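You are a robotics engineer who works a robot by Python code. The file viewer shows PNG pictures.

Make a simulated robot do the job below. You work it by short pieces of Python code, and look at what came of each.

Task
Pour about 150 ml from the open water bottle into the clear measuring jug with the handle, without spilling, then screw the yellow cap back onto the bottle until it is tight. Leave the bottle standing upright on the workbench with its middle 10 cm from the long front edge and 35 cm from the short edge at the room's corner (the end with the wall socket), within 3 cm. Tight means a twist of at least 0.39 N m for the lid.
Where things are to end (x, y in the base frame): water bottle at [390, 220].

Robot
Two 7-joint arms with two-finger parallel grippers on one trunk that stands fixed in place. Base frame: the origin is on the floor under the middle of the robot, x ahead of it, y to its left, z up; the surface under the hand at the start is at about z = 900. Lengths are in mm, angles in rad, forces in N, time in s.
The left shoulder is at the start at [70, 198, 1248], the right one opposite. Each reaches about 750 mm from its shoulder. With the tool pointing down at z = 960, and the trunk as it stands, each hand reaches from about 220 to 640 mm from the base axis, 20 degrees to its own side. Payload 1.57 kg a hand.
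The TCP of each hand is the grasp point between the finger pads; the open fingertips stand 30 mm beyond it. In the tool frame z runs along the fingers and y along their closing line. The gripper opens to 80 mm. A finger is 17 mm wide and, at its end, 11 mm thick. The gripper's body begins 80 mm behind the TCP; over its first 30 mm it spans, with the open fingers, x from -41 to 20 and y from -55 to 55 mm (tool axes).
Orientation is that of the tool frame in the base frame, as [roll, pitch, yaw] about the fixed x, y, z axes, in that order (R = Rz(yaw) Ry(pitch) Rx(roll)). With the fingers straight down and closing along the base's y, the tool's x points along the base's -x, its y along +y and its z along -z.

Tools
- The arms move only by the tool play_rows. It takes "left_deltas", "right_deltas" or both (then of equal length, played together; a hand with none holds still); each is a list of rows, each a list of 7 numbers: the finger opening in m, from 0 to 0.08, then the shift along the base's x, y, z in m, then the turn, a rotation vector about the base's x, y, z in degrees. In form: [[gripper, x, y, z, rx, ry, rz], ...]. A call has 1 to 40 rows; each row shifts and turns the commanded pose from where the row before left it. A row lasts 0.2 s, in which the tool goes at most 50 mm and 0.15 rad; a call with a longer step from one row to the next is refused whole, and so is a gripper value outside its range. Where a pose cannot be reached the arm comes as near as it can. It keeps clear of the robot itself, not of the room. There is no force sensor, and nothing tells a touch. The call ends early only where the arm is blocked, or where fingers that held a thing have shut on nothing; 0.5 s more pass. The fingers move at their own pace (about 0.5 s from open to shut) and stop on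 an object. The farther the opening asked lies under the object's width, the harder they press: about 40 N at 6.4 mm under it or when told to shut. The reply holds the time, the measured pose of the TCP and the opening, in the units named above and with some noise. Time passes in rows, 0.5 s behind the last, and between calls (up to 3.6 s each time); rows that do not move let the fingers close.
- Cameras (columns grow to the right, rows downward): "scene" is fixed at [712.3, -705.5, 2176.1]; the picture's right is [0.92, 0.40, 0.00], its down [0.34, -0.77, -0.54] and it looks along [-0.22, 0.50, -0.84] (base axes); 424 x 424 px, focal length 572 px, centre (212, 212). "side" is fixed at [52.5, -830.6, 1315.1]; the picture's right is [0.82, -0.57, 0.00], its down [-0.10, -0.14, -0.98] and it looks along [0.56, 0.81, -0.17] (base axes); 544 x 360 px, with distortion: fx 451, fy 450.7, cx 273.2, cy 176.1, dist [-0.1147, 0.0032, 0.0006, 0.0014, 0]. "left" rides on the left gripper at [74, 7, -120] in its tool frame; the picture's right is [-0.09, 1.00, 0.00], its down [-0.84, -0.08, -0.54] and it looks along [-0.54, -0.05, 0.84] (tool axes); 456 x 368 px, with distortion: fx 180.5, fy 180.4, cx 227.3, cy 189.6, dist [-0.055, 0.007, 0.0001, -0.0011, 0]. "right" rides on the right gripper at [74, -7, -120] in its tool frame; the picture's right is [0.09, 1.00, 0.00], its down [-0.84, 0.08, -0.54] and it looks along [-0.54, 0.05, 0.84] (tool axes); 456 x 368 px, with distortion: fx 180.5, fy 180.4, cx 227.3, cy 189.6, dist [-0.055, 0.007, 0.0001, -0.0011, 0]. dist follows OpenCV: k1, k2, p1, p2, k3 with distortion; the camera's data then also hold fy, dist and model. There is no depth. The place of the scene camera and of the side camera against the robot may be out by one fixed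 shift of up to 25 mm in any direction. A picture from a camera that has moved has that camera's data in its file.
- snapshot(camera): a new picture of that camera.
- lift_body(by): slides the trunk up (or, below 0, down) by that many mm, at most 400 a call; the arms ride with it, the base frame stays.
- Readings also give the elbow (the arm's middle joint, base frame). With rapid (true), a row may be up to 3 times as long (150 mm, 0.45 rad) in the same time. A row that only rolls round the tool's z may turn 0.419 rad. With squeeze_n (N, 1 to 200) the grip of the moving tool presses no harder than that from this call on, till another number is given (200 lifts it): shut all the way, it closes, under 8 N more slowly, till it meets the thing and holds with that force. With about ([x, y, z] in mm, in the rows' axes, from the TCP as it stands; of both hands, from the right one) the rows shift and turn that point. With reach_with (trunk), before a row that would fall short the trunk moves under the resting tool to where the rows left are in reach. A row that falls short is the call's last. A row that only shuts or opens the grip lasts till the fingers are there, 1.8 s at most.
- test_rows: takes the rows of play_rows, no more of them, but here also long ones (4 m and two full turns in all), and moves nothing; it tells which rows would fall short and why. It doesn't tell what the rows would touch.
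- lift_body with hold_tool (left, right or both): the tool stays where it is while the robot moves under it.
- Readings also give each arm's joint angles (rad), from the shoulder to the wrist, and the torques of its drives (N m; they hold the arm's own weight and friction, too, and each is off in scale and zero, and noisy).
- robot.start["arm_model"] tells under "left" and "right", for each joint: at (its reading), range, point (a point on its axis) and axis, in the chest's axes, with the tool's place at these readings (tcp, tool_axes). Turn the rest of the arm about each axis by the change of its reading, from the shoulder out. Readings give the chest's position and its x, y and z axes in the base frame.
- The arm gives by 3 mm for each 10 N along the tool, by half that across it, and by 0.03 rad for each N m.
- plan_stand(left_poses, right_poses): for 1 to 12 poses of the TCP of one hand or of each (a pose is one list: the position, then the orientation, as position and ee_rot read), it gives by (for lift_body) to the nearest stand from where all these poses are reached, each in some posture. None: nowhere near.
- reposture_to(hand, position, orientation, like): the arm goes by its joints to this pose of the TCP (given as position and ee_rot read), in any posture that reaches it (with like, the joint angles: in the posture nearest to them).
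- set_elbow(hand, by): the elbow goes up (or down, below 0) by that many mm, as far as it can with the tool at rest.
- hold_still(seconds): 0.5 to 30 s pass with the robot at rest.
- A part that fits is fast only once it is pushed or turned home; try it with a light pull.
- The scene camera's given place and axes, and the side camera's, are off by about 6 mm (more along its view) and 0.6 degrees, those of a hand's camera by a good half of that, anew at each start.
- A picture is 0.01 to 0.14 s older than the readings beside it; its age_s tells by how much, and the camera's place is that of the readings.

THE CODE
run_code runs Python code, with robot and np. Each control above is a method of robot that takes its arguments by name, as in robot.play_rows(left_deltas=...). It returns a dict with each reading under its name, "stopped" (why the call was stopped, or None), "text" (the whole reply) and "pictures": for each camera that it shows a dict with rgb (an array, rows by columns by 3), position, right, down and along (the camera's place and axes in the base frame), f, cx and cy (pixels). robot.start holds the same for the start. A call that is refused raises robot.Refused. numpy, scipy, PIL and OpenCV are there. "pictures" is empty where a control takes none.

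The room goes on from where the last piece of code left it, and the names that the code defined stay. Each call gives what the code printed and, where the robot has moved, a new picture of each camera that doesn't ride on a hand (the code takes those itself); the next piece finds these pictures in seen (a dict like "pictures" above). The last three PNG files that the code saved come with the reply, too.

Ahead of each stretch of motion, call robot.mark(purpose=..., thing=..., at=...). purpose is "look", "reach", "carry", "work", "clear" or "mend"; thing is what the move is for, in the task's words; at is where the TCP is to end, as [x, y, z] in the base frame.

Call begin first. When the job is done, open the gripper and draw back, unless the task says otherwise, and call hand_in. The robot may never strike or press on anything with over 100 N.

Request:
begin()

```text
The code runs in /workdir/runs/start0.
t: 0.0
left_position: [444.2, 75.2, 1284.7]
left_ee_rot: [3.141, -0.001, -3.14]
left_width: 80.0
left_joint angles: [2.058, 0.454, -1.339, 1.513, 2.023, -2.011, 1.216]
left_joint torques: [11.47, 0.72, 5.61, -2.27, -0.57, 0.01, -0.04]
left_elbow: [276.8, 283.9, 1363.8]
right_position: [406.9, -321.7, 1299.0]
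right_ee_rot: [3.14, -0.003, -3.14]
right_width: 80.1
right_joint angles: [-0.188, 2.302, 0.635, 1.618, 2.334, -1.824, 0.461]
right_joint torques: [6.89, 5.59, 3.33, -3.7, -0.74, 0.04, 0.01]
right_elbow: [125.6, -375.4, 1421.7]
trunk travel left (down, up): [-821.0, 119.0]
chest position: [2.8, -0.9, 1247.4]
chest axes: [[1.0, 0.0, -0.0024], [0.0, 1.0, 0.0007], [0.0024, -0.0007, 1.0]]
at 0 s; pictures: scene, side
```

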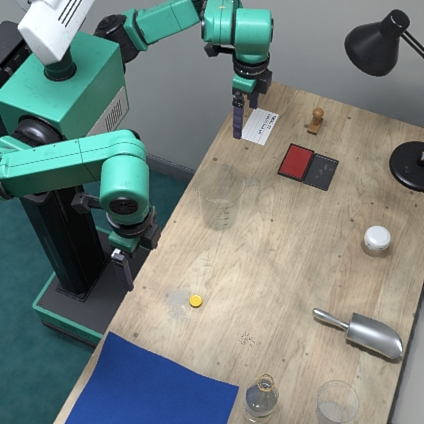

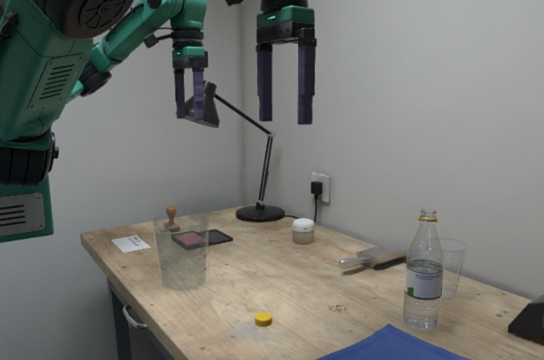

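```python
import cv2, json
from PIL import Image
print(robot.start.keys())
print(json.dumps(robot.start["arm_model"], default=str))
P={}
for c in ['scene','side','left','right']:
    r=robot.snapshot(camera=c)
    P[c]=r['pictures'][c]
    print(c,{k:v for k,v in P[c].items() if k!='rgb'})
def save(img,name,scale=1,crop=None):
    a=np.asarray(img).astype(np.uint8)
    if crop: a=a[crop[1]:crop[3],crop[0]:crop[2]]
    a=cv2.resize(a,None,fx=scale,fy=scale,interpolation=cv2.INTER_CUBIC)
    Image.fromarray(a).save(name)
save(P['scene']['rgb'],'scene.png',2.5)
save(P['side']['rgb'],'side.png',2.5)
save(np.vstack([P['left']['rgb'],P['right']['rgb']]),'hands.png',2)
print(r['text'])
```

```text
dict_keys(['stopped', 'text', 't', 'left_position', 'left_ee_rot', 'left_width', 'left_joint angles', 'left_joint torques', 'left_elbow', 'right_position', 'right_ee_rot', 'right_width', 'right_joint angles', 'right_joint torques', 'right_elbow', 'trunk travel left (down, up)', 'chest position', 'chest axes', 'pictures', 'arm_model'])
{"left": {"at": [2.05792, 0.45431, -1.33937, 1.51303, 2.02371, -2.01027, 1.21562], "range": [[-1.15192, 2.96706], [-0.40143, 2.56563], [-2.56563, 2.56563], [0.03491, 2.51327], [-2.86234, 2.86234], [-2.00713, 2.00713], [-3.00197, 3.00197]], "point": [[66.9, 134.4, 0.4], [66.9, 199.2, 0.3], [126.4, 232.2, 32.0], [272.5, 284.6, 117.1], [322.8, 220.9, 167.1], [437.6, 76.6, 250.2], [437.8, 76.5, 195.2]], "axis": [[0.0, -1.0, 0.0007], [-0.4703, 0.0006, 0.8825], [-0.793, -0.4391, -0.4223], [0.5466, -0.2066, -0.8115], [-0.3144, 0.8475, -0.4276], [-0.9371, -0.3492, -0.0031], [-0.0037, 0.0012, 1.0]], "slides": [false, false, false, false, false, false, false], "tcp": [438.4, 76.3, 40.2], "tool_axes": [[-1.0, -0.0015, -0.0037], [-0.0015, 1.0, -0.0012], [0.0037, -0.0012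, -1.0]]}, "right": {"at": [-0.1878, 2.30244, 0.6346, 1.61757, 2.3342, -1.82387, 0.46094], "range": [[-1.15192, 2.96706], [-0.40143, 2.56563], [-2.56563, 2.56563], [0.03491, 2.51327], [-2.86234, 2.86234], [-2.00713, 2.00713], [-3.00197, 3.00197]], "point": [[66.9, -132.6, 0.6], [66.9, -197.5, 0.6], [76.2, -253.2, 49.9], [122.0, -372.3, 172.7], [205.5, -353.1, 214.5], [399.0, -321.0, 263.8], [399.2, -321.0, 208.8]], "axis": [[0.0, -1.0, 0.0007], [-0.9829, 0.0001, 0.1843], [0.1231, -0.7436, 0.6571], [-0.4722, 0.5385, 0.6979], [0.8661, 0.4305, 0.2538], [0.4448, -0.8956, 0.0014], [0.0038, 0.0003, -1.0]], "slides": [false, false, false, false, false, false, false], "tcp": [399.8, -321.0, 53.8], "tool_axes": [[-1.0, 0.0, -0.0038], [0.0, 1.0, 0.0003], [0.0038, 0.0003, -1.0]]}}
scene {'position': array([ 712.3, -705.5, 2176.1]), 'right': array([0.9155, 0.4023, 0.    ]), 'down': array([ 0.3381, -0.7695, -0.5418]), 'along': array([-0.218 ,  0.4961, -0.8405]), 'f': 571.7, 'cx': 212.0, 'cy': 212.0, 'age_s': 0.043}
side {'position': array([  52.5, -830.6, 1315.1]), 'right': array([ 0.8232, -0.5678,  0.    ]), 'down': array([-0.0979, -0.1419, -0.985 ]), 'along': array([ 0.5593,  0.8108, -0.1724]), 'f': 451.0, 'cx': 273.2, 'cy': 176.1, 'fy': 450.7, 'dist': array([-0.1147,  0.0032,  0.0006,  0.0014,  0.    ]), 'model': 'radial', 'age_s': 0.027}
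left {'position': array([ 370.2,   80.9, 1405.5]), 'right': array([8.97e-02, 9.96e-01, 1.00e-04]), 'down': array([ 0.8374, -0.0754,  0.5413]), 'along': array([ 0.5392, -0.0484, -0.8408]), 'f': 180.5, 'cx': 227.3, 'cy': 189.6, 'fy': 180.4, 'dist': array([-0.055 ,  0.007 ,  0.0001, -0.0011,  0.    ]), 'model': 'radial', 'age_s': 0.014}
right {'position': array([ 333.6, -330.8, 1419.8]), 'right': array([-0.0921,  0.9958,  0.0023]), 'down': array([0.8376, 0.0762, 0.5409]), 'along': array([ 0.5384,  0.0518, -0.8411]), 'f': 180.5, 'cx': 227.3, 'cy': 189.6, 'fy': 180.4, 'dist': array([-0.055 ,  0.007 ,  0.0001, -0.0011,  0.    ]), 'model': 'radial', 'age_s': 0.023}
taken
at 0 s; pictures: scene.png, side.png, hands.png
```

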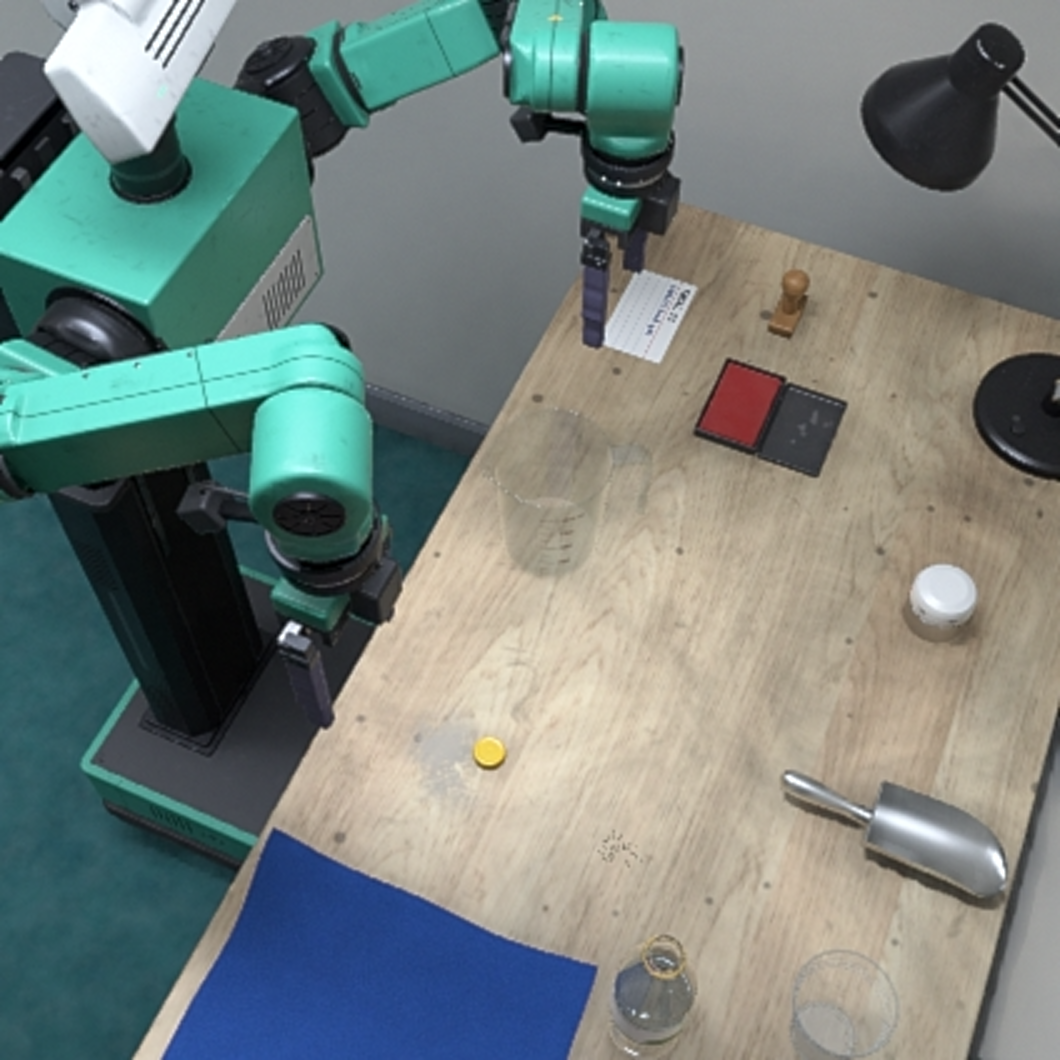

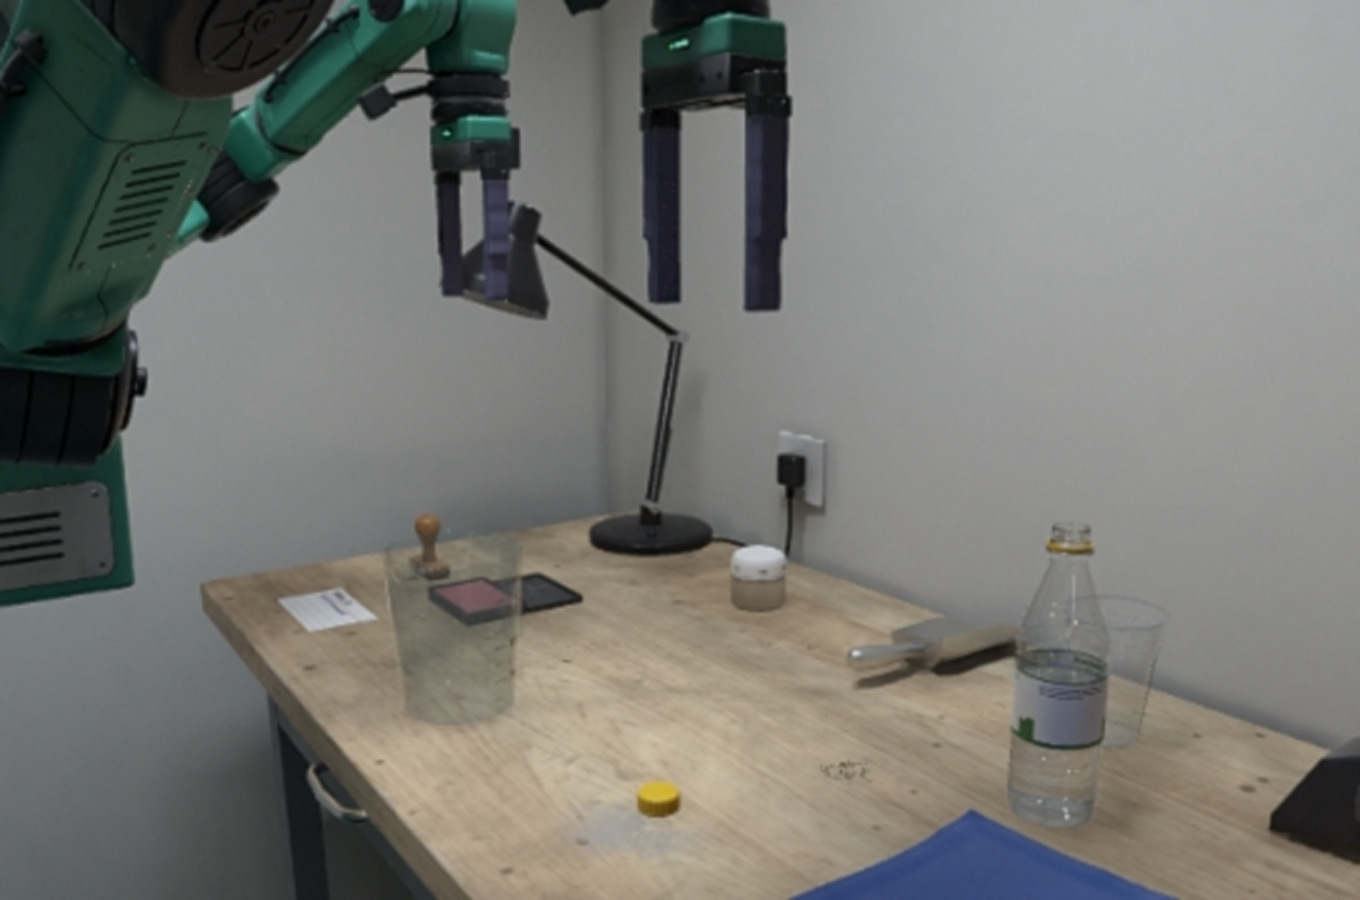

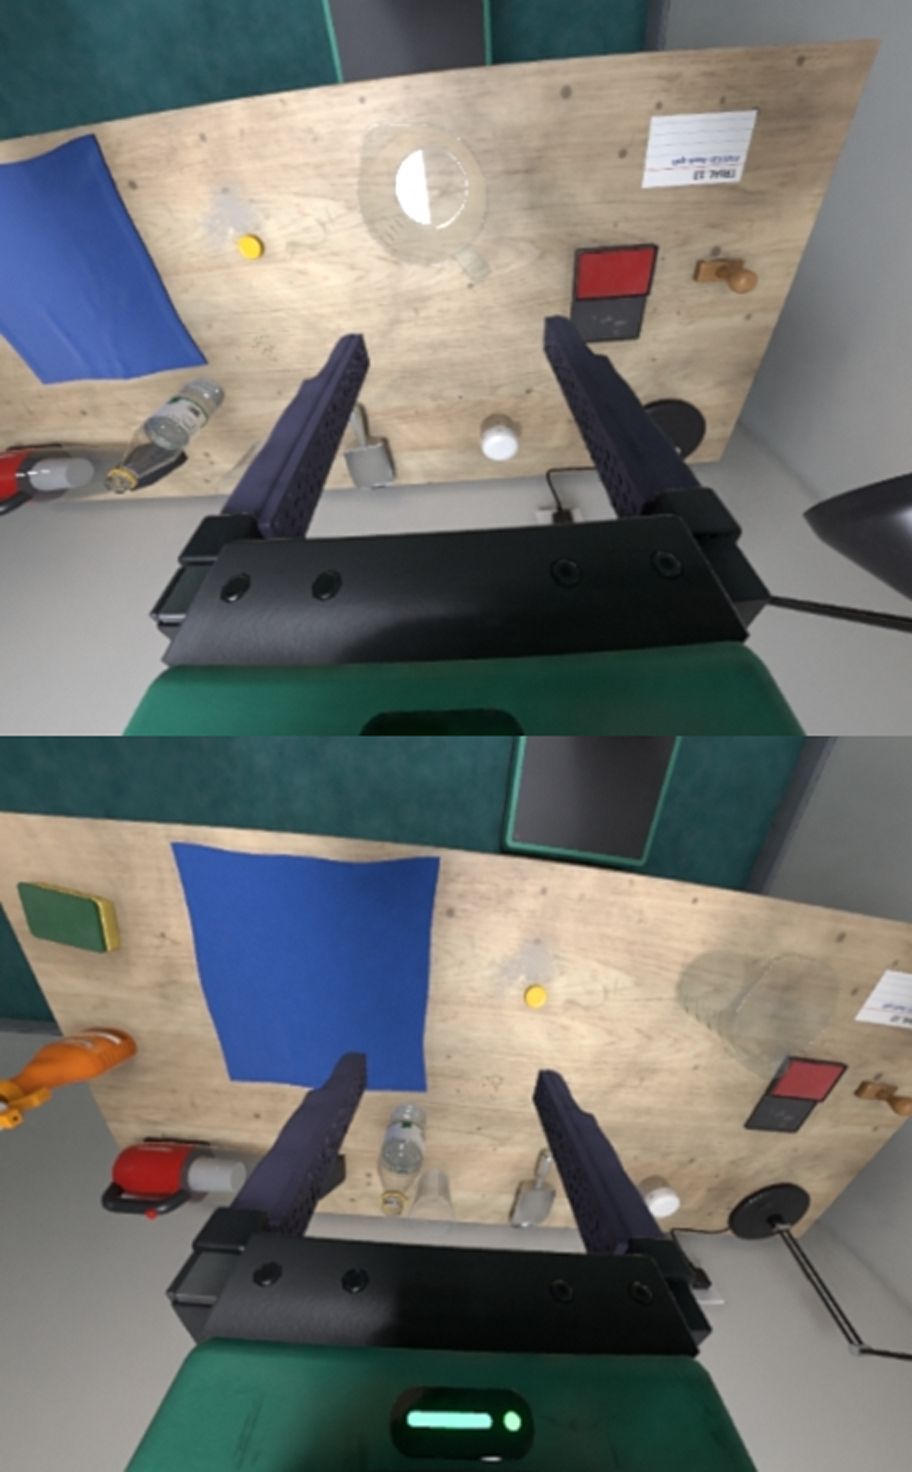

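```python
from scipy.spatial.transform import Rotation as Rot
from scipy.optimize import least_squares
def snap(c,n=6):
    ims=[];ps=[]
    for i in range(n):
        p=robot.snapshot(camera=c)['pictures'][c]; ims.append(p['rgb'].astype(float)); ps.append(p)
    p=dict(p); p['rgb']=np.mean(ims,0)
    for k in ['position','right','down','along']:
        p[k]=np.mean([q[k] for q in ps],0)
    return p
def KD(p):
    return np.array([[p['f'],0,p['cx']],[0,p.get('fy',p['f']),p['cy']],[0,0,1.]]), np.array(p.get('dist',np.zeros(5)),float)
def CR(p): return np.array([p['right'],p['down'],p['along']],float)
def ray(p,uv):
    K,D=KD(p); x=cv2.undistortPointsIter(np.array([[uv]],float),K,D,None,None,(3,100,1e-9))[0,0]
    d=CR(p).T@np.array([x[0],x[1],1]); return d/np.linalg.norm(d)
def proj(p,X):
    K,D=KD(p); X=np.atleast_2d(X).astype(float)
    c=(X-p['position'])@CR(p).T
    return cv2.projectPoints(c,np.zeros(3),np.zeros(3),K,D)[0][:,0].squeeze()
def onz(p,uv,z):
    d=ray(p,uv); return p['position']+d*(z-p['position'][2])/d[2]
def tri(obs):
    A=np.zeros((3,3));b=np.zeros(3)
    for p,uv in obs:
        d=ray(p,uv);M=np.eye(3)-np.outer(d,d);A+=M;b+=M@p['position']
    X=np.linalg.solve(A,b)
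    return X,[np.round(proj(p,X)-uv,1) for p,uv in obs]
def zoom(p,box,s,pts=None,step=10,gain=1,lines=None):
    a=p['rgb'][box[1]:box[3],box[0]:box[2]].astype(float)
    if gain!=1:
        m=a.mean((0,1)); a=(a-m)*gain+128
    a=cv2.resize(np.clip(a,0,255).astype(np.uint8),None,fx=s,fy=s,interpolation=cv2.INTER_CUBIC)
    a=np.ascontiguousarray(a)
    T=lambda u,v:(int(round((u-box[0]+.5)*s-.5)),int(round((v-box[1]+.5)*s-.5)))
    for u in range((box[0]//step+1)*step,box[2],step):
        x=T(u,0)[0]; cv2.line(a,(x,0),(x,7),(255,0,0),1); cv2.putText(a,str(u),(x-12,18),0,.38,(255,0,0),1)
    for v in range((box[1]//step+1)*step,box[3],step):
        y=T(0,v)[1]; cv2.line(a,(0,y),(7,y),(255,0,0),1); cv2.putText(a,str(v),(8,y+4),0,.38,(255,0,0),1)
    if pts is not None:
        for q in np.atleast_2d(pts): cv2.circle(a,T(*q),1,(255,0,255),-1)
    if lines is not None:
        for L in lines: cv2.polylines(a,[np.array([T(*q) for q in L])],False,(0,255,255),1,cv2.LINE_AA)
    return a
def hcat(ims):
    h=max(i.shape[0] for i in ims)
    return np.hstack([np.pad(i,((0,h-i.shape[0]),(0,4),(0,0))) for i in ims])
def sv(a,n): Image.fromarray(a).save(n)
P0={c:snap(c,10) for c in ['scene','side','left','right']}
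sv(hcat([zoom(P0['side'],(390,195,475,340),7),zoom(P0['scene'],(235,365,290,424),9)]),'a.png')
sv(hcat([zoom(P0['side'],(140,195,225,300),7,gain=2),zoom(P0['scene'],(185,150,275,240),8,gain=2.5)]),'b.png')
sv(hcat([zoom(P0['left'],(165,50,260,150),7,gain=2),zoom(P0['right'],(330,95,430,185),7,gain=2)]),'c.png')
```

```text
at 0 s; pictures: a.png, b.png, c.png
```

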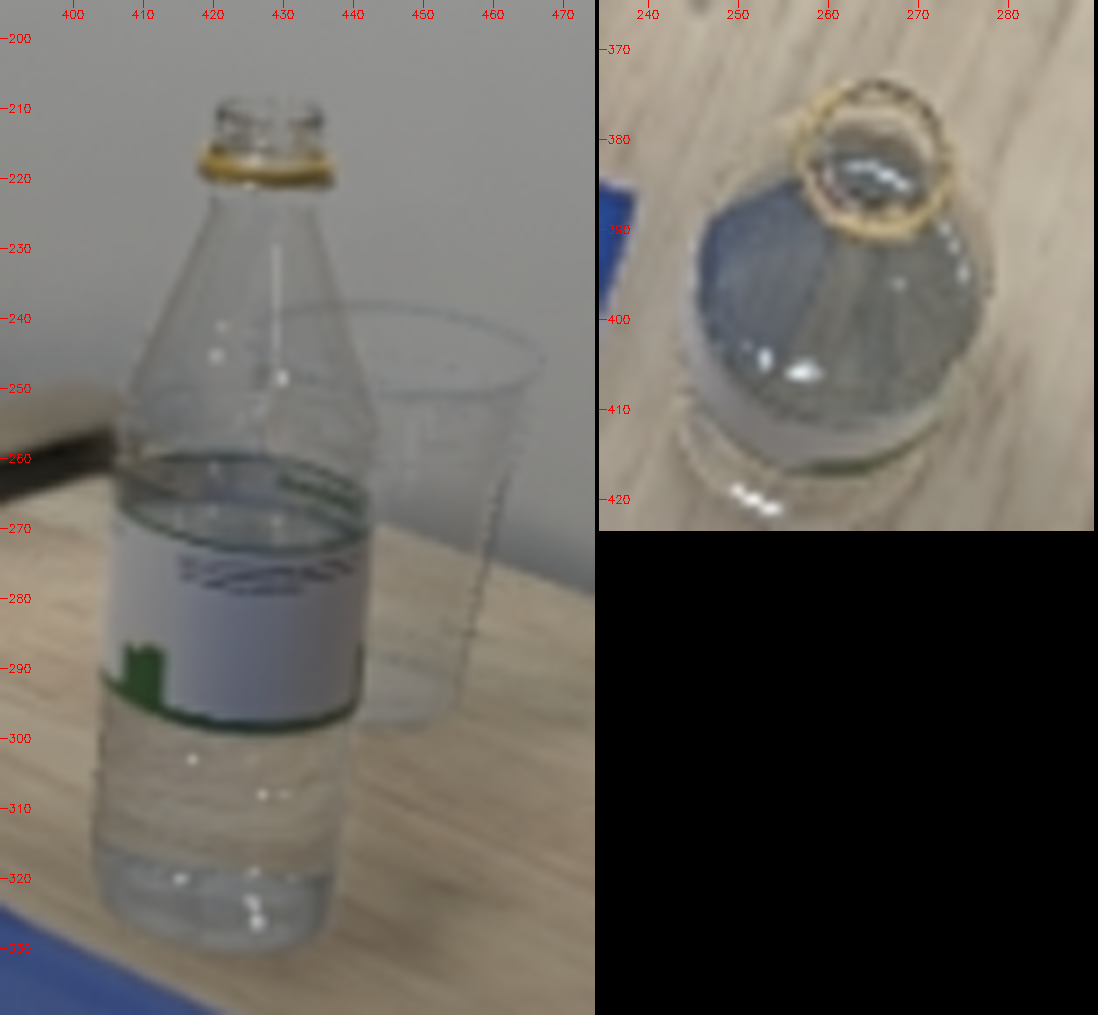

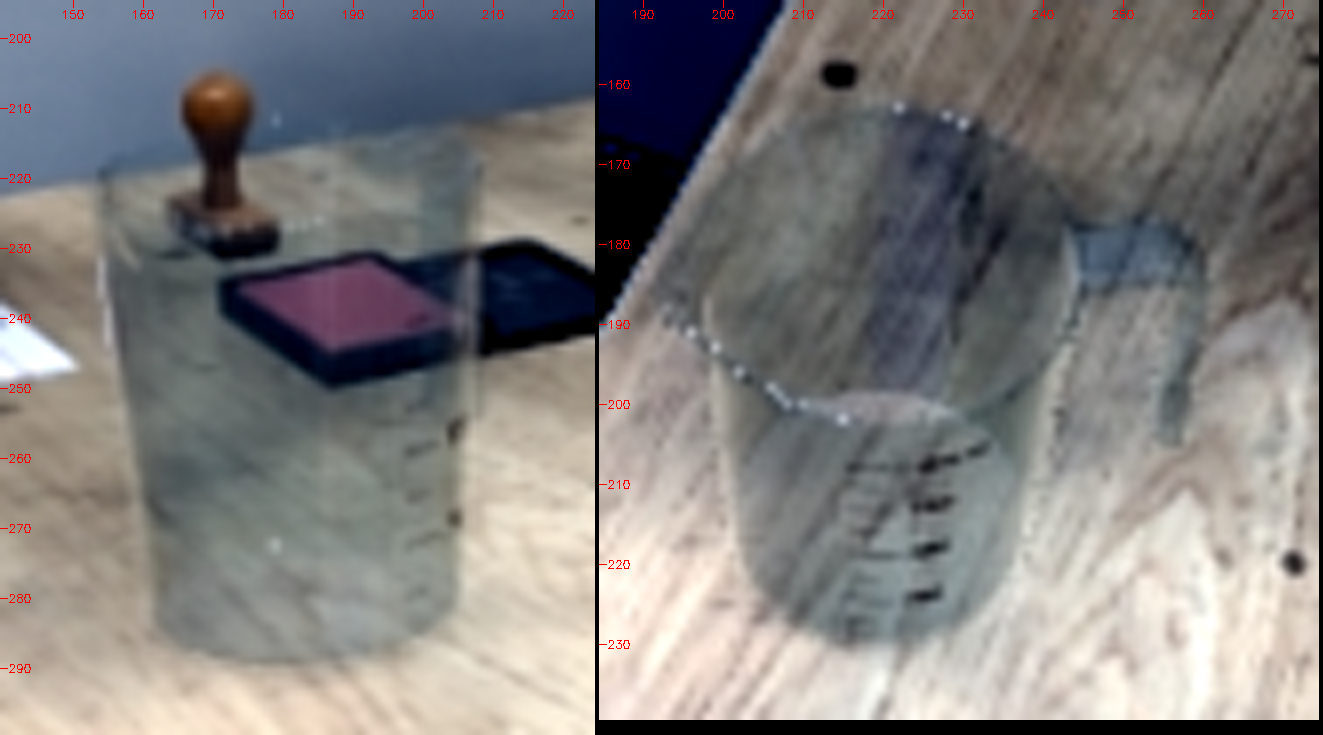

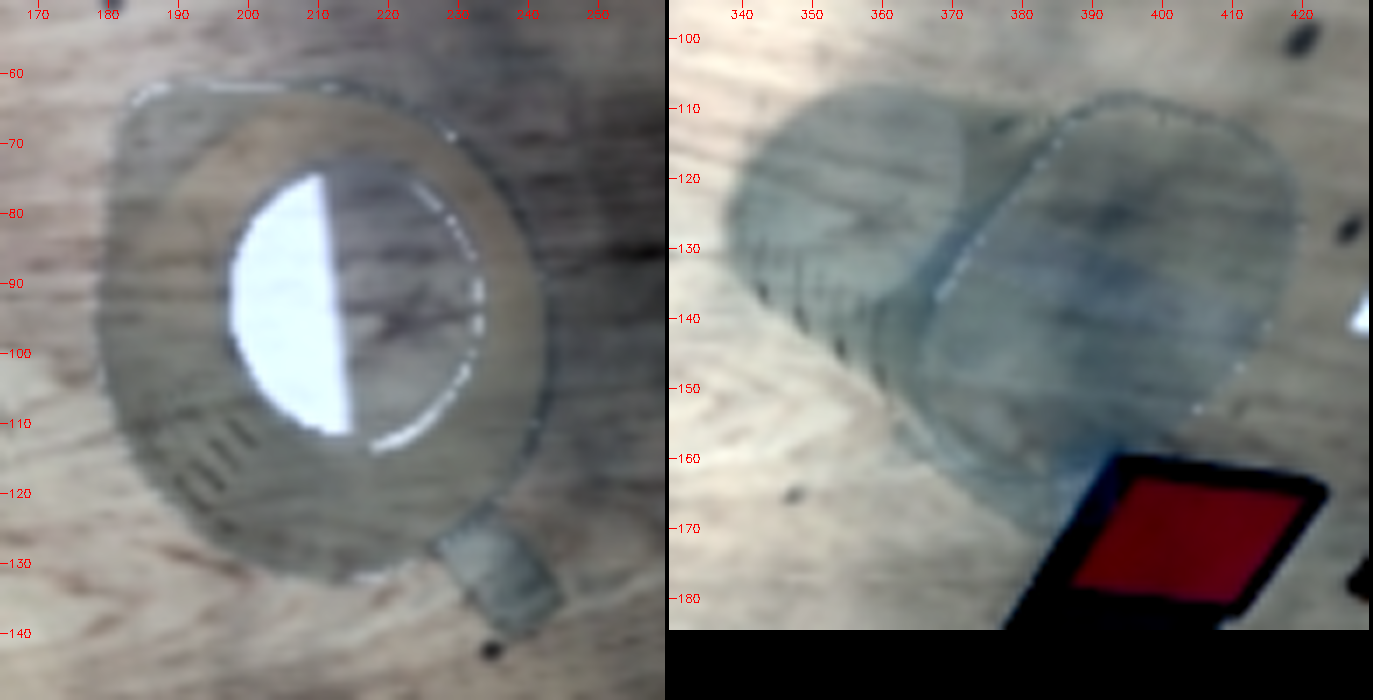

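```python
sv(hcat([zoom(P0['left'],(45,180,120,255),9),zoom(P0['right'],(175,175,235,250),9)]),'a.png')
sv(hcat([zoom(P0['left'],(110,108,140,138),10,step=5),zoom(P0['right'],(252,115,282,145),10,step=5),zoom(P0['scene'],(180,285,210,315),10,step=5),zoom(P0['side'],(248,304,278,334),10,step=5)]),'b.png')
sv(np.vstack([hcat([zoom(P0['left'],(270,40,400,180),5),zoom(P0['right'],(356,100,456,210),6)])[:,:1250],np.pad(hcat([zoom(P0['scene'],(235,100,345,200),5),zoom(P0['side'],(105,195,240,260),5)]),((0,0),(0,100),(0,0)))[:,:1250]]),'c.png')
```

```text
at 0 s; pictures: a.png, b.png, c.png
```

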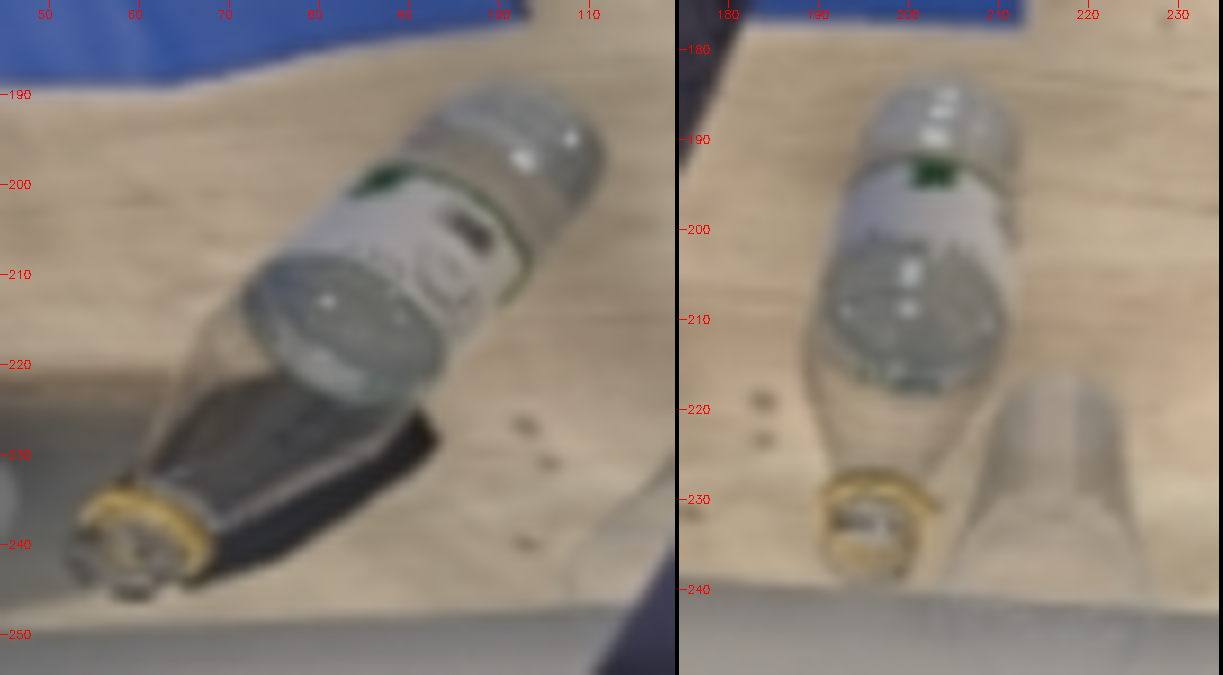

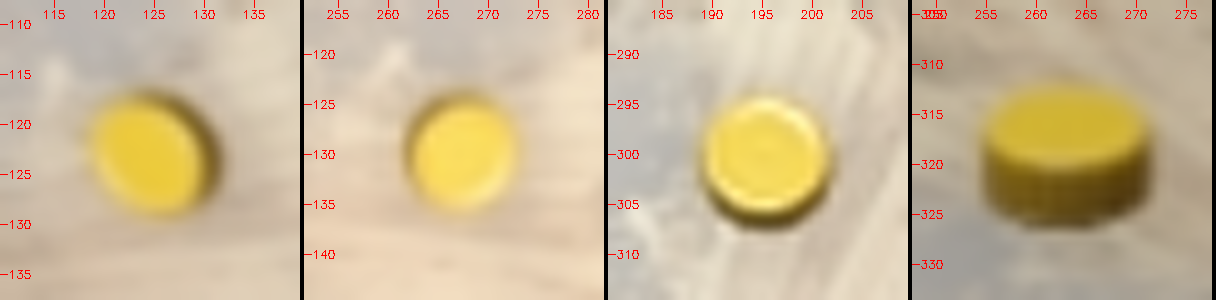

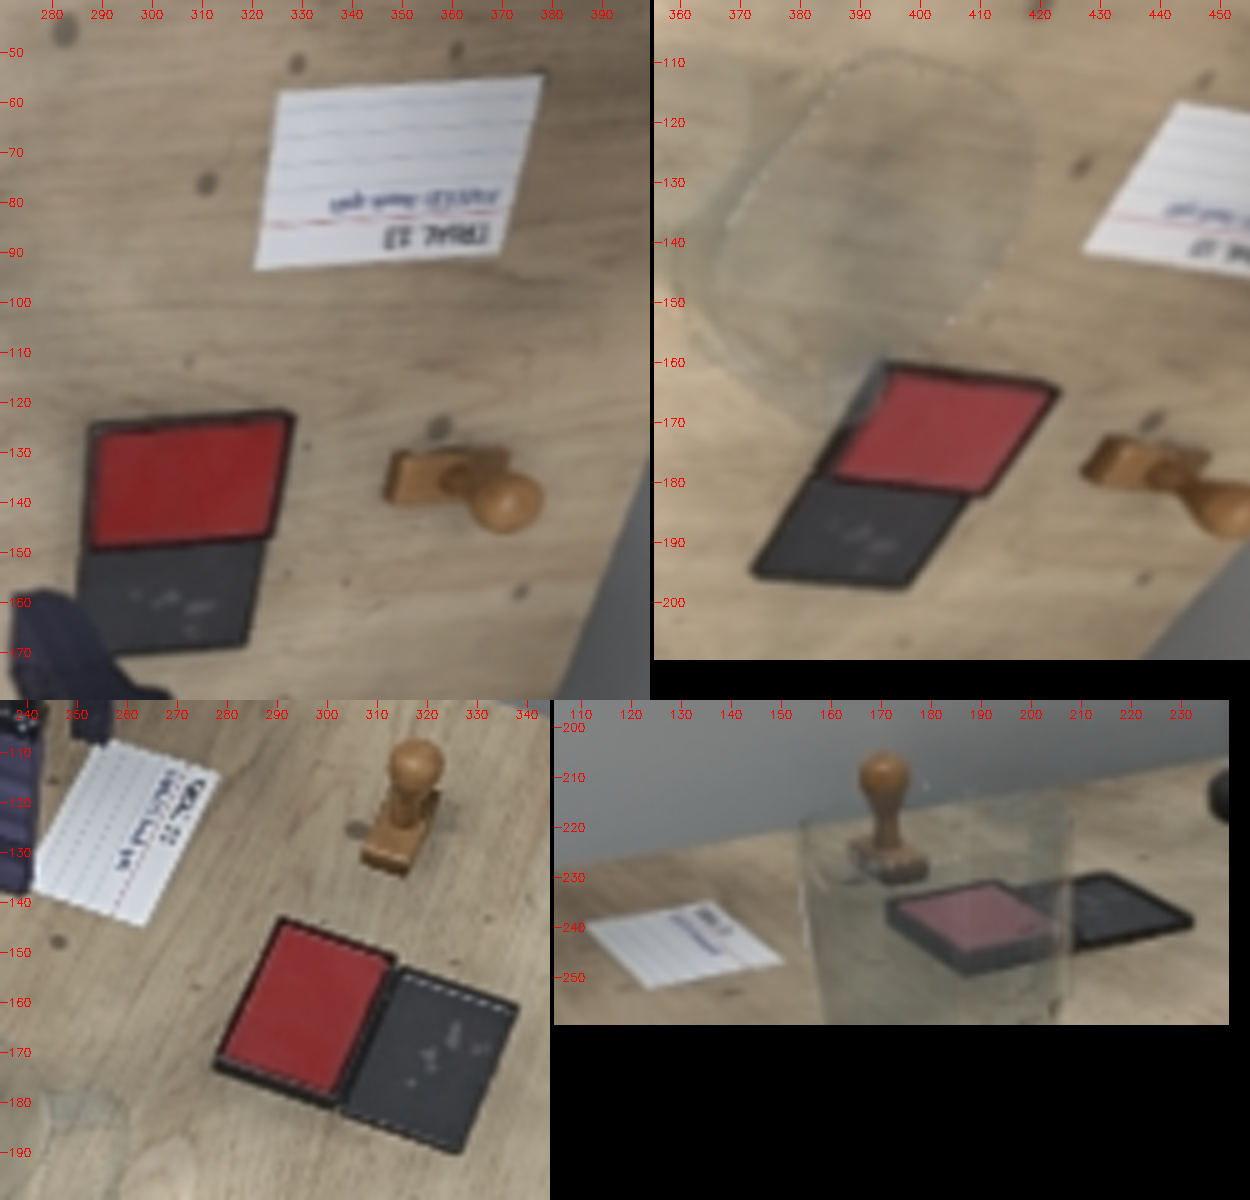

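```python
LM={
'cap':dict(left=(124.3,123.7),right=(267.7,130.1),scene=(195.4,300.0),side=(263.0,316.2)),
'cardA':dict(left=(325.3,58.1),right=(442.9,116.4),scene=(241,137.8),side=(123.7,252.5)),
'cardB':dict(left=(320.3,93.6),right=(427,141.6),scene=(263.2,145.0),side=(150.8,247.0)),
'cardC':dict(left=(369.6,90.2),scene=(278.7,114.6),side=(136.3,234.6)),
'cardD':dict(left=(378.3,54.4),side=(110.5,239.3)),
'knob':dict(left=(371,139.8),scene=(318,112.6),side=(170.5,209.7)),
'mouth':dict(left=(58.7,241.7),right=(195.7,235.2),scene=(265.5,380.2),side=(428.3,210.0)),
'blue':dict(left=(103.3,181.7),right=(213.1,177.5),scene=(238.7,386),side=(388.5,323.7)),
}
for k,v in LM.items():
    print(k)
    for s in (['left','right'],['scene','side'],list(v)):
        if all(c in v for c in s):
            X,e=tri([(P0[c],v[c]) for c in s]); print('   ',s,np.round(X,1),e)
def ortho(p,z=900,xr=(260,900),yr=(-500,600),res=1.5):
    xs=np.arange(*xr,res); ys=np.arange(*yr,res)
    G=np.stack(np.meshgrid(xs,ys,indexing='ij'),-1); G=np.concatenate([G,np.full(G.shape[:2]+(1,),z)],-1)
    uv=proj(p,G.reshape(-1,3)).reshape(G.shape[:2]+(2,)).astype(np.float32)
    return cv2.remap(p['rgb'].astype(np.float32),uv[...,0],uv[...,1],cv2.INTER_CUBIC)
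O=[np.clip(ortho(P0[c]),0,255).astype(np.uint8) for c in P0]
sv(np.vstack([np.hstack(O[:2]),np.hstack(O[2:])]),'a.png')
```

```text
cap
    ['left', 'right'] [ 452.8 -205.1  909.7] [array([0. , 0.1]), array([ 0. , -0.1])]
    ['scene', 'side'] [ 454.3 -214.6  934.9] [array([0.1, 0.3]), array([-0.5, -0.2])]
    ['left', 'right', 'scene', 'side'] [ 453.1 -205.8  923.3] [array([-2.7,  1.4]), array([0.7, 1.3]), array([ 1.3, -1. ]), array([-3.7,  3.9])]
cardA
    ['left', 'right'] [353.6 317.6 889.7] [array([-0.5,  1.8]), array([ 1. , -1.2])]
    ['scene', 'side'] [359.7 301.8 918.3] [array([-0.2, -0.3]), array([0.3, 0.2])]
    ['left', 'right', 'scene', 'side'] [356.5 303.1 913.1] [array([-2.2,  3.1]), array([4.3, 0.8]), array([-1.1,  0.2]), array([-0.9,  2.1])]
cardB
    ['left', 'right'] [431.1 317.6 890.2] [array([-0.3,  1.4]), array([ 0.7, -1. ])]
    ['scene', 'side'] [430.3 296.9 923. ] [array([0.3, 0.4]), array([-0.5, -0.2])]
    ['left', 'right', 'scene', 'side'] [429.  300.6 916.4] [array([-2.3,  2.1]), array([4.3, 0.4]), array([0.1, 0.8]), array([-1.2,  1.8])]
cardC
    ['scene', 'side'] [430.9 421.  924.9] [array([0.2, 0.3]), array([-0.3, -0.2])]
    ['left', 'scene', 'side'] [428.4 423.2 923.8] [array([-1.1,  2.3]), array([-0.4, -0.3]), array([-1.4,  0.1])]
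cardD
    ['left', 'side'] [353.2 421.8 923.9] [array([-1.1,  1.7]), array([-1.2, -0.2])]
knob
    ['scene', 'side'] [541.  420.4 983.7] [array([-0.1, -0.1]), array([0.1, 0.1])]
    ['left', 'scene', 'side'] [537.3 423.  980.9] [array([-0.6,  3.3]), array([-1.2, -0.5]), array([-1.3,  1. ])]
mouth
    ['left', 'right'] [ 677.1 -377.2 1107.7] [array([ 0.2, -0.9]), array([-0.1,  1. ])]
    ['scene', 'side'] [ 677.4 -383.2 1130.6] [array([-0.1, -0.7]), array([0.7, 0.2])]
    ['left', 'right', 'scene', 'side'] [ 676.5 -377.2 1116.9] [array([-2.7,  1.7]), array([-0.7,  3.6]), array([ 0. , -1.6]), array([-3.1,  7.5])]
blue
    ['left', 'right'] [ 622.1 -349.5  905.3] [array([-0. , -0.4]), array([-0. ,  0.4])]
    ['scene', 'side'] [ 622.5 -357.3  929.6] [array([-0. , -0.1]), array([0.1, 0. ])]
    ['left', 'right', 'scene', 'side'] [ 622.  -349.7  916. ] [array([-2. ,  1.2]), array([-0.3,  2. ]), array([ 0.8, -1.7]), array([-3.8,  5.4])]
at 0 s; pictures: a.png
```

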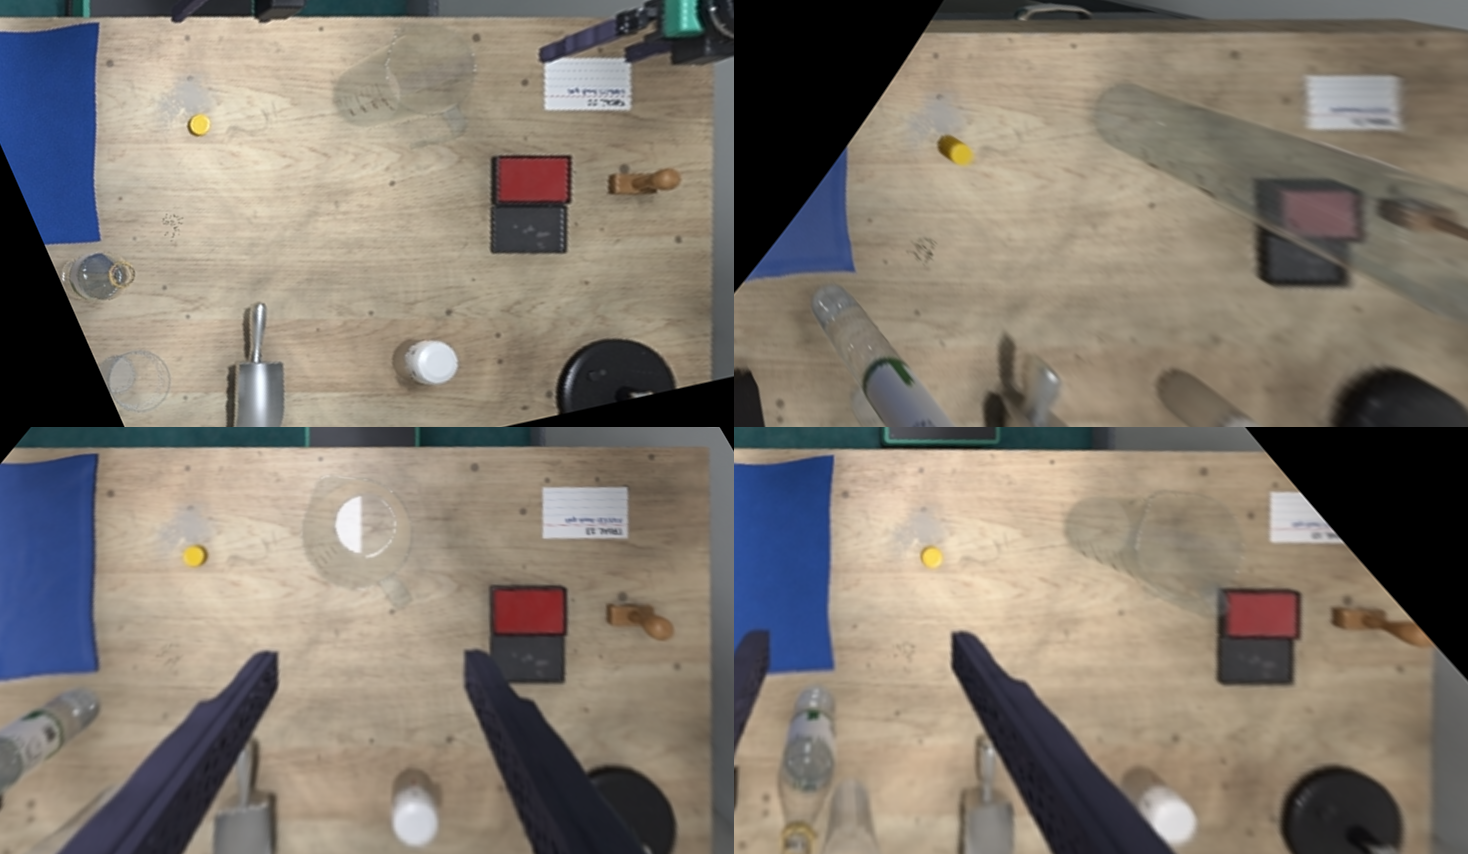

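```python
S=robot.start
def TR(s,h): return np.array(s[h+'_position'],float), Rot.from_euler('xyz',s[h+'_ee_rot']).as_matrix()
def tipbox(s,h,w=None):
    t,R=TR(s,h); w=s[h+'_width'] if w is None else w
    return [np.array([t+R@np.array([x,sg*(w/2+y),30]) for x,y in [(-8.5,0),(8.5,0),(8.5,11),(-8.5,11),(-8.5,0)]]) for sg in (1,-1)]
B=tipbox(S,'left')+tipbox(S,'right')
sv(zoom(P0['side'],(165,95,325,145),8,lines=[proj(P0['side'],b) for b in B]),'a.png')
sv(hcat([zoom(P0['scene'],(220,90,275,150),10,lines=[proj(P0['scene'],b) for b in B]),zoom(P0['scene'],(105,255,150,305),10,lines=[proj(P0['scene'],b) for b in B])]),'b.png')
sv(np.vstack([zoom(P0['left'],(150,150,305,200),8,lines=[proj(P0['left'],b) for b in B[:2]]),zoom(P0['right'],(150,150,305,200),8,lines=[proj(P0['right'],b) for b in B[2:]])]),'c.png')
```

```text
at 0 s; pictures: a.png, b.png, c.png
```

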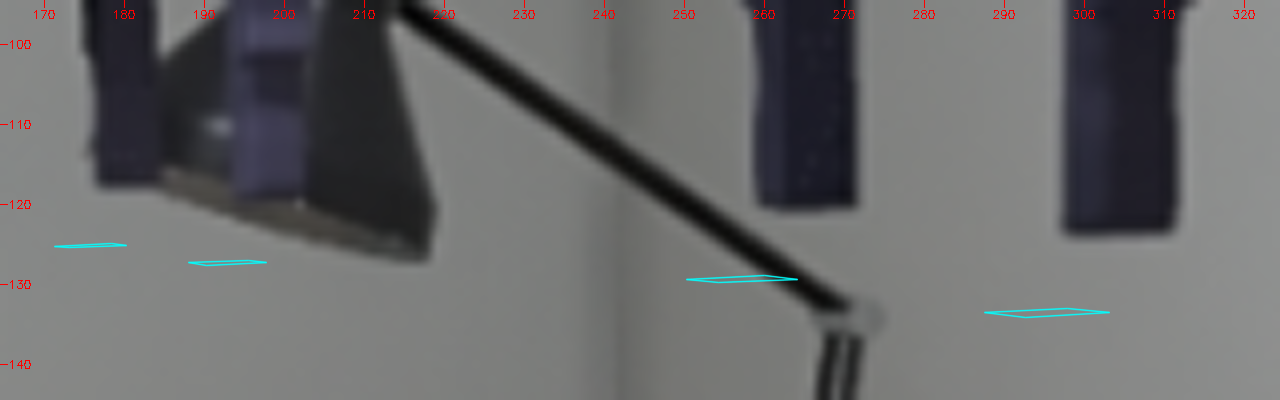

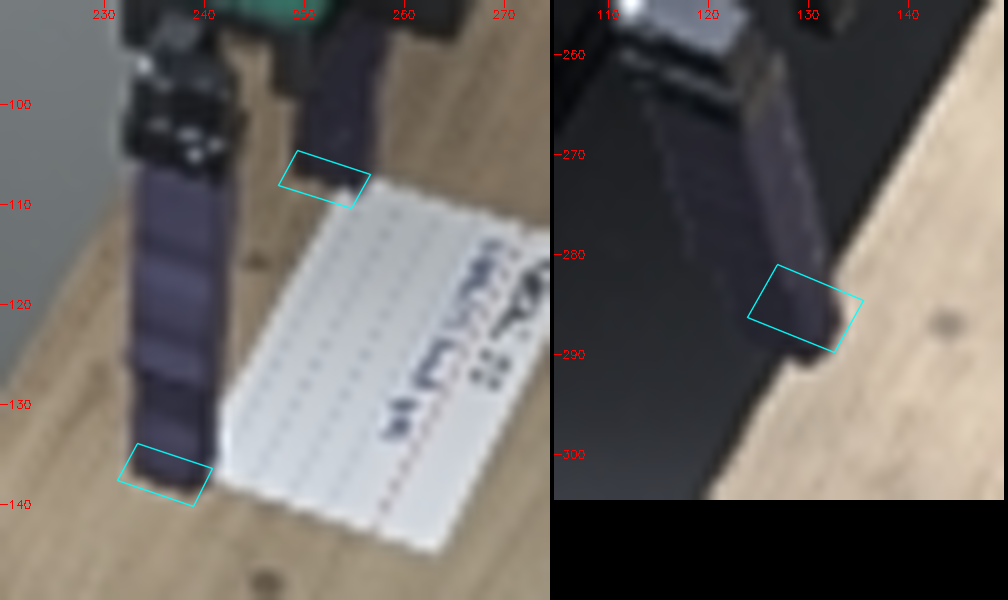

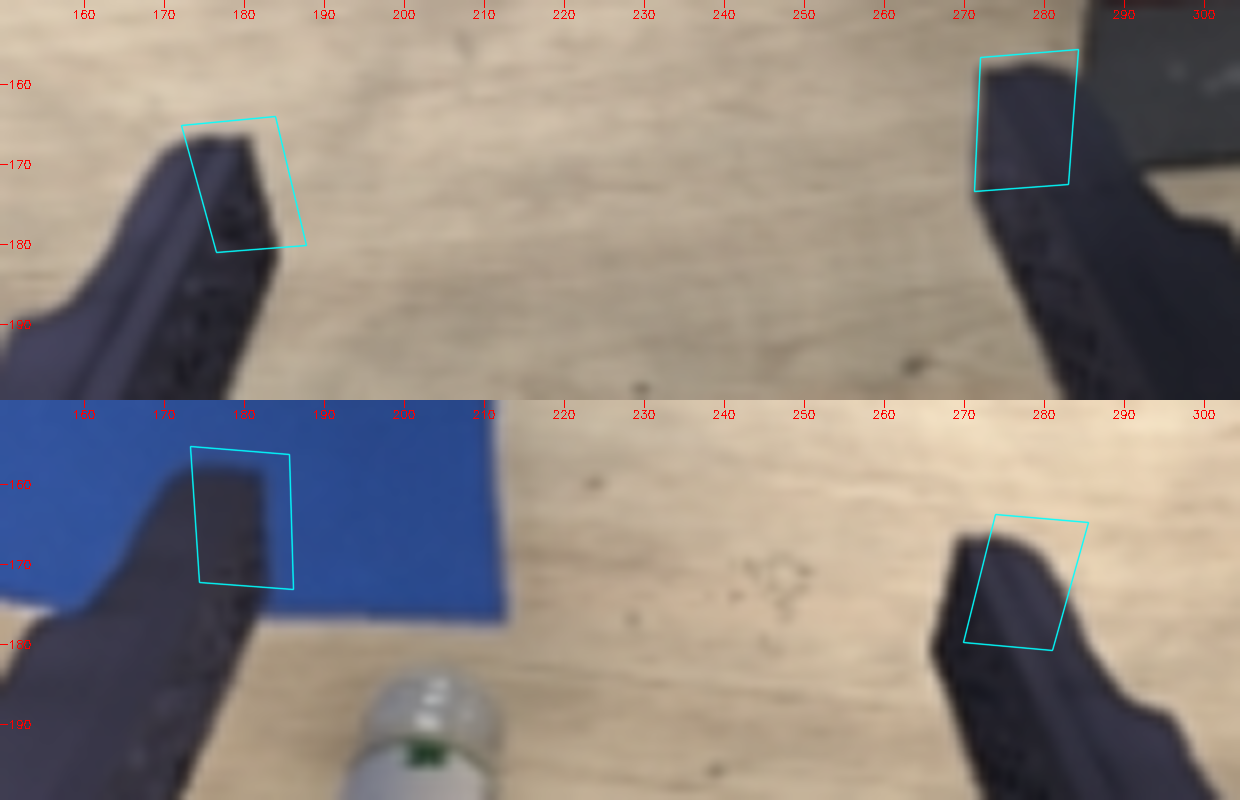

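```python
CAMS=['scene','side','left','right']
COR={c:np.zeros(6) for c in CAMS}
def corr(p,x):
    q=dict(p); R=CR(p); U,_,Vt=np.linalg.svd(R); R=U@Vt
    q['position']=p['position']+R.T@x[:3]
    R2=Rot.from_rotvec(x[3:]).as_matrix()@R
    q['right'],q['down'],q['along']=R2
    return q
tl,Rl=TR(S,'left'); tr_,Rr=TR(S,'right')
FIX=[('side',P0['side'],tl+Rl@[0,45.5,30],(180.5,117.6),.7),('side',P0['side'],tl+Rl@[0,-45.5,30],(198.2,119.3),.7),
('side',P0['side'],tr_+Rr@[0,45.5,30],(265.4,120.4),.7),('side',P0['side'],tr_+Rr@[0,-45.5,30],(304.4,123.3),.7),
('scene',P0['scene'],tl+Rl@[0,-50.5,30],(236.2,138.2),1),('scene',P0['scene'],tl+Rl@[0,40,30],(252.2,107.8),1)]
for c,t,R,o in [('left',tl,Rl,[(180.6,166.4),(184.5,181),(271.8,158.2),(271.2,174)]),('right',tr_,Rr,[(182.3,158),(183.2,173.5),(269.2,166.2),(265.7,181)])]:
    for X,uv in zip([(7.8,-40,30),(-7.8,-40,30),(7.8,40,30),(-7.8,40,30)],o): FIX.append((c,P0[c],t+R@X,uv,.8))
OBS={k:[(c,P0[c],uv) for c,uv in v.items()] for k,v in LM.items()}
FLAT={'cardA','cardB','cardC','cardD'}
def fproj(p,X):
    c=CR(p)@(X-p['position']); x,y=c[0]/c[2],c[1]/c[2]; D=p.get('dist',np.zeros(5)); r2=x*x+y*y
    k=1+D[0]*r2+D[1]*r2*r2
    return np.array([p['f']*(x*k+2*D[2]*x*y+D[3]*(r2+2*x*x))+p['cx'],p.get('fy',p['f'])*(y*k+D[2]*(r2+2*y*y)+2*D[3]*x*y)+p['cy']])
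def BA():
    global COR,ZT,PTS
    keys=list(OBS)
    X0=[tri([(corr(p,COR[c]),uv) for c,p,uv in OBS[k]])[0] for k in keys]
    x0=np.concatenate([COR[c] for c in CAMS]+[[0,0,0,900]]+X0)
    def f(x):
        cc={c:x[6*i:6*i+6] for i,c in enumerate(CAMS)}; sh=x[24:27]; zt=x[27]; r=[]; cache={}
        def g(c,p):
            if id(p) not in cache: cache[id(p)]=corr(p,cc[c])
            return cache[id(p)]
        for c in CAMS:
            if c in('scene','side'): r+=list((cc[c][:3]-CR(P0[c])@sh)/[4,4,7])+list(cc[c][3:]/.007)
            else: r+=list(cc[c][:3]/2.5)+list(cc[c][3:]/.005)
        r+=list(sh/13)+[(zt-900)/3]
        for c,p,X,uv,s in FIX: r+=list((fproj(g(c,p),X)-uv)/s)
        for i,k in enumerate(keys):
            X=x[28+3*i:31+3*i]
            for c,p,uv in OBS[k]: r+=list((fproj(g(c,p),X)-uv)/.4)
            if k in FLAT: r.append((X[2]-zt)/.5)
        return np.array(r)
    s=least_squares(f,x0,loss='soft_l1',f_scale=2,x_scale='jac',max_nfev=30)
    COR={c:s.x[6*i:6*i+6] for i,c in enumerate(CAMS)}; ZT=s.x[27]
    PTS={k:s.x[28+3*i:31+3*i] for i,k in enumerate(keys)}
    print('rms',np.sqrt(np.mean(s.fun**2)),'ZT',ZT,'shift',s.x[24:27])
    for c in CAMS: print(c,np.round(COR[c],4))
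BA()
for k in PTS: print(k,PTS[k].round(1),[np.round(fproj(corr(p,COR[c]),PTS[k])-uv,1) for c,p,uv in OBS[k]])
print([np.round(fproj(corr(p,COR[c]),X)-uv,1) for c,p,X,uv,s in FIX])
Q0={c:corr(P0[c],COR[c]) for c in CAMS}
O=[np.clip(ortho(Q0[c],ZT),0,255).astype(np.uint8) for c in P0]
sv(np.vstack([np.hstack(O[:2]),np.hstack(O[2:])]),'a.png')
```

```text
rms 0.732606706237217 ZT 900.5486085977685 shift [-8.08695777 11.01373683 -8.65936168]
scene [-2.65180e+00 -6.39300e+00  2.11224e+01  4.00000e-03 -2.10000e-03
  2.80000e-03]
side [-1.34155e+01  6.90450e+00  4.19270e+00  1.07000e-02 -2.20000e-03
 -4.30000e-03]
left [ 2.2140e+00 -9.7070e-01  2.5121e+00 -3.0000e-03  4.3000e-03 -8.0000e-04]
right [ 2.7501e+00 -1.1734e+00 -3.3412e+00  2.4000e-03 -5.4000e-03  5.8000e-03]
cap [ 449.3 -200.9  914.1] [array([-0.1, -0.2]), array([ 0.2, -0.1]), array([0.2, 0. ]), array([ 0.1, -0. ])]
cardA [350.7 312.2 900.2] [array([-0.2,  0.3]), array([0.1, 0.3]), array([-1.7, -0.7]), array([ 0.2, -0.2])]
cardB [425.2 312.1 900.6] [array([ 0.1, -0.3]), array([-0. , -0.4]), array([0.5, 0.3]), array([ 0.2, -0.1])]
cardC [425.2 438.5 900.7] [array([-0.1, -0.2]), array([0.4, 0.1]), array([-0.2,  0.3])]
cardD [349.4 438.2 900.6] [array([0., 0.]), array([0. , 0.2])]
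knob [535.4 435.3 961.2] [array([0.2, 0.1]), array([-0.2,  0.1]), array([0.1, 0. ])]
mouth [ 673.  -370.9 1111.6] [array([-0.3,  0.2]), array([0.1, 0.7]), array([-0. , -0.1]), array([-0.1,  0.7])]
blue [ 618.5 -344.8  908.5] [array([ 0.2, -0.1]), array([-0.3, -0.1]), array([0. , 0.1]), array([-0.1, -0.1])]
[array([-0.4, -0.1]), array([-0.5, -0.1]), array([-0.2, -0.9]), array([ 0.3, -0.4]), array([-0.4,  0. ]), array([-0.2,  0.4]), array([ 1.2, -0.3]), array([1., 0.]), array([-0.8,  0.3]), array([-0.7,  0.1]), array([0.4, 0.3]), array([ 0. , -0.1]), array([-0.2, -0.2]), array([-0.2, -0.6])]
at 0 s; pictures: a.png
```

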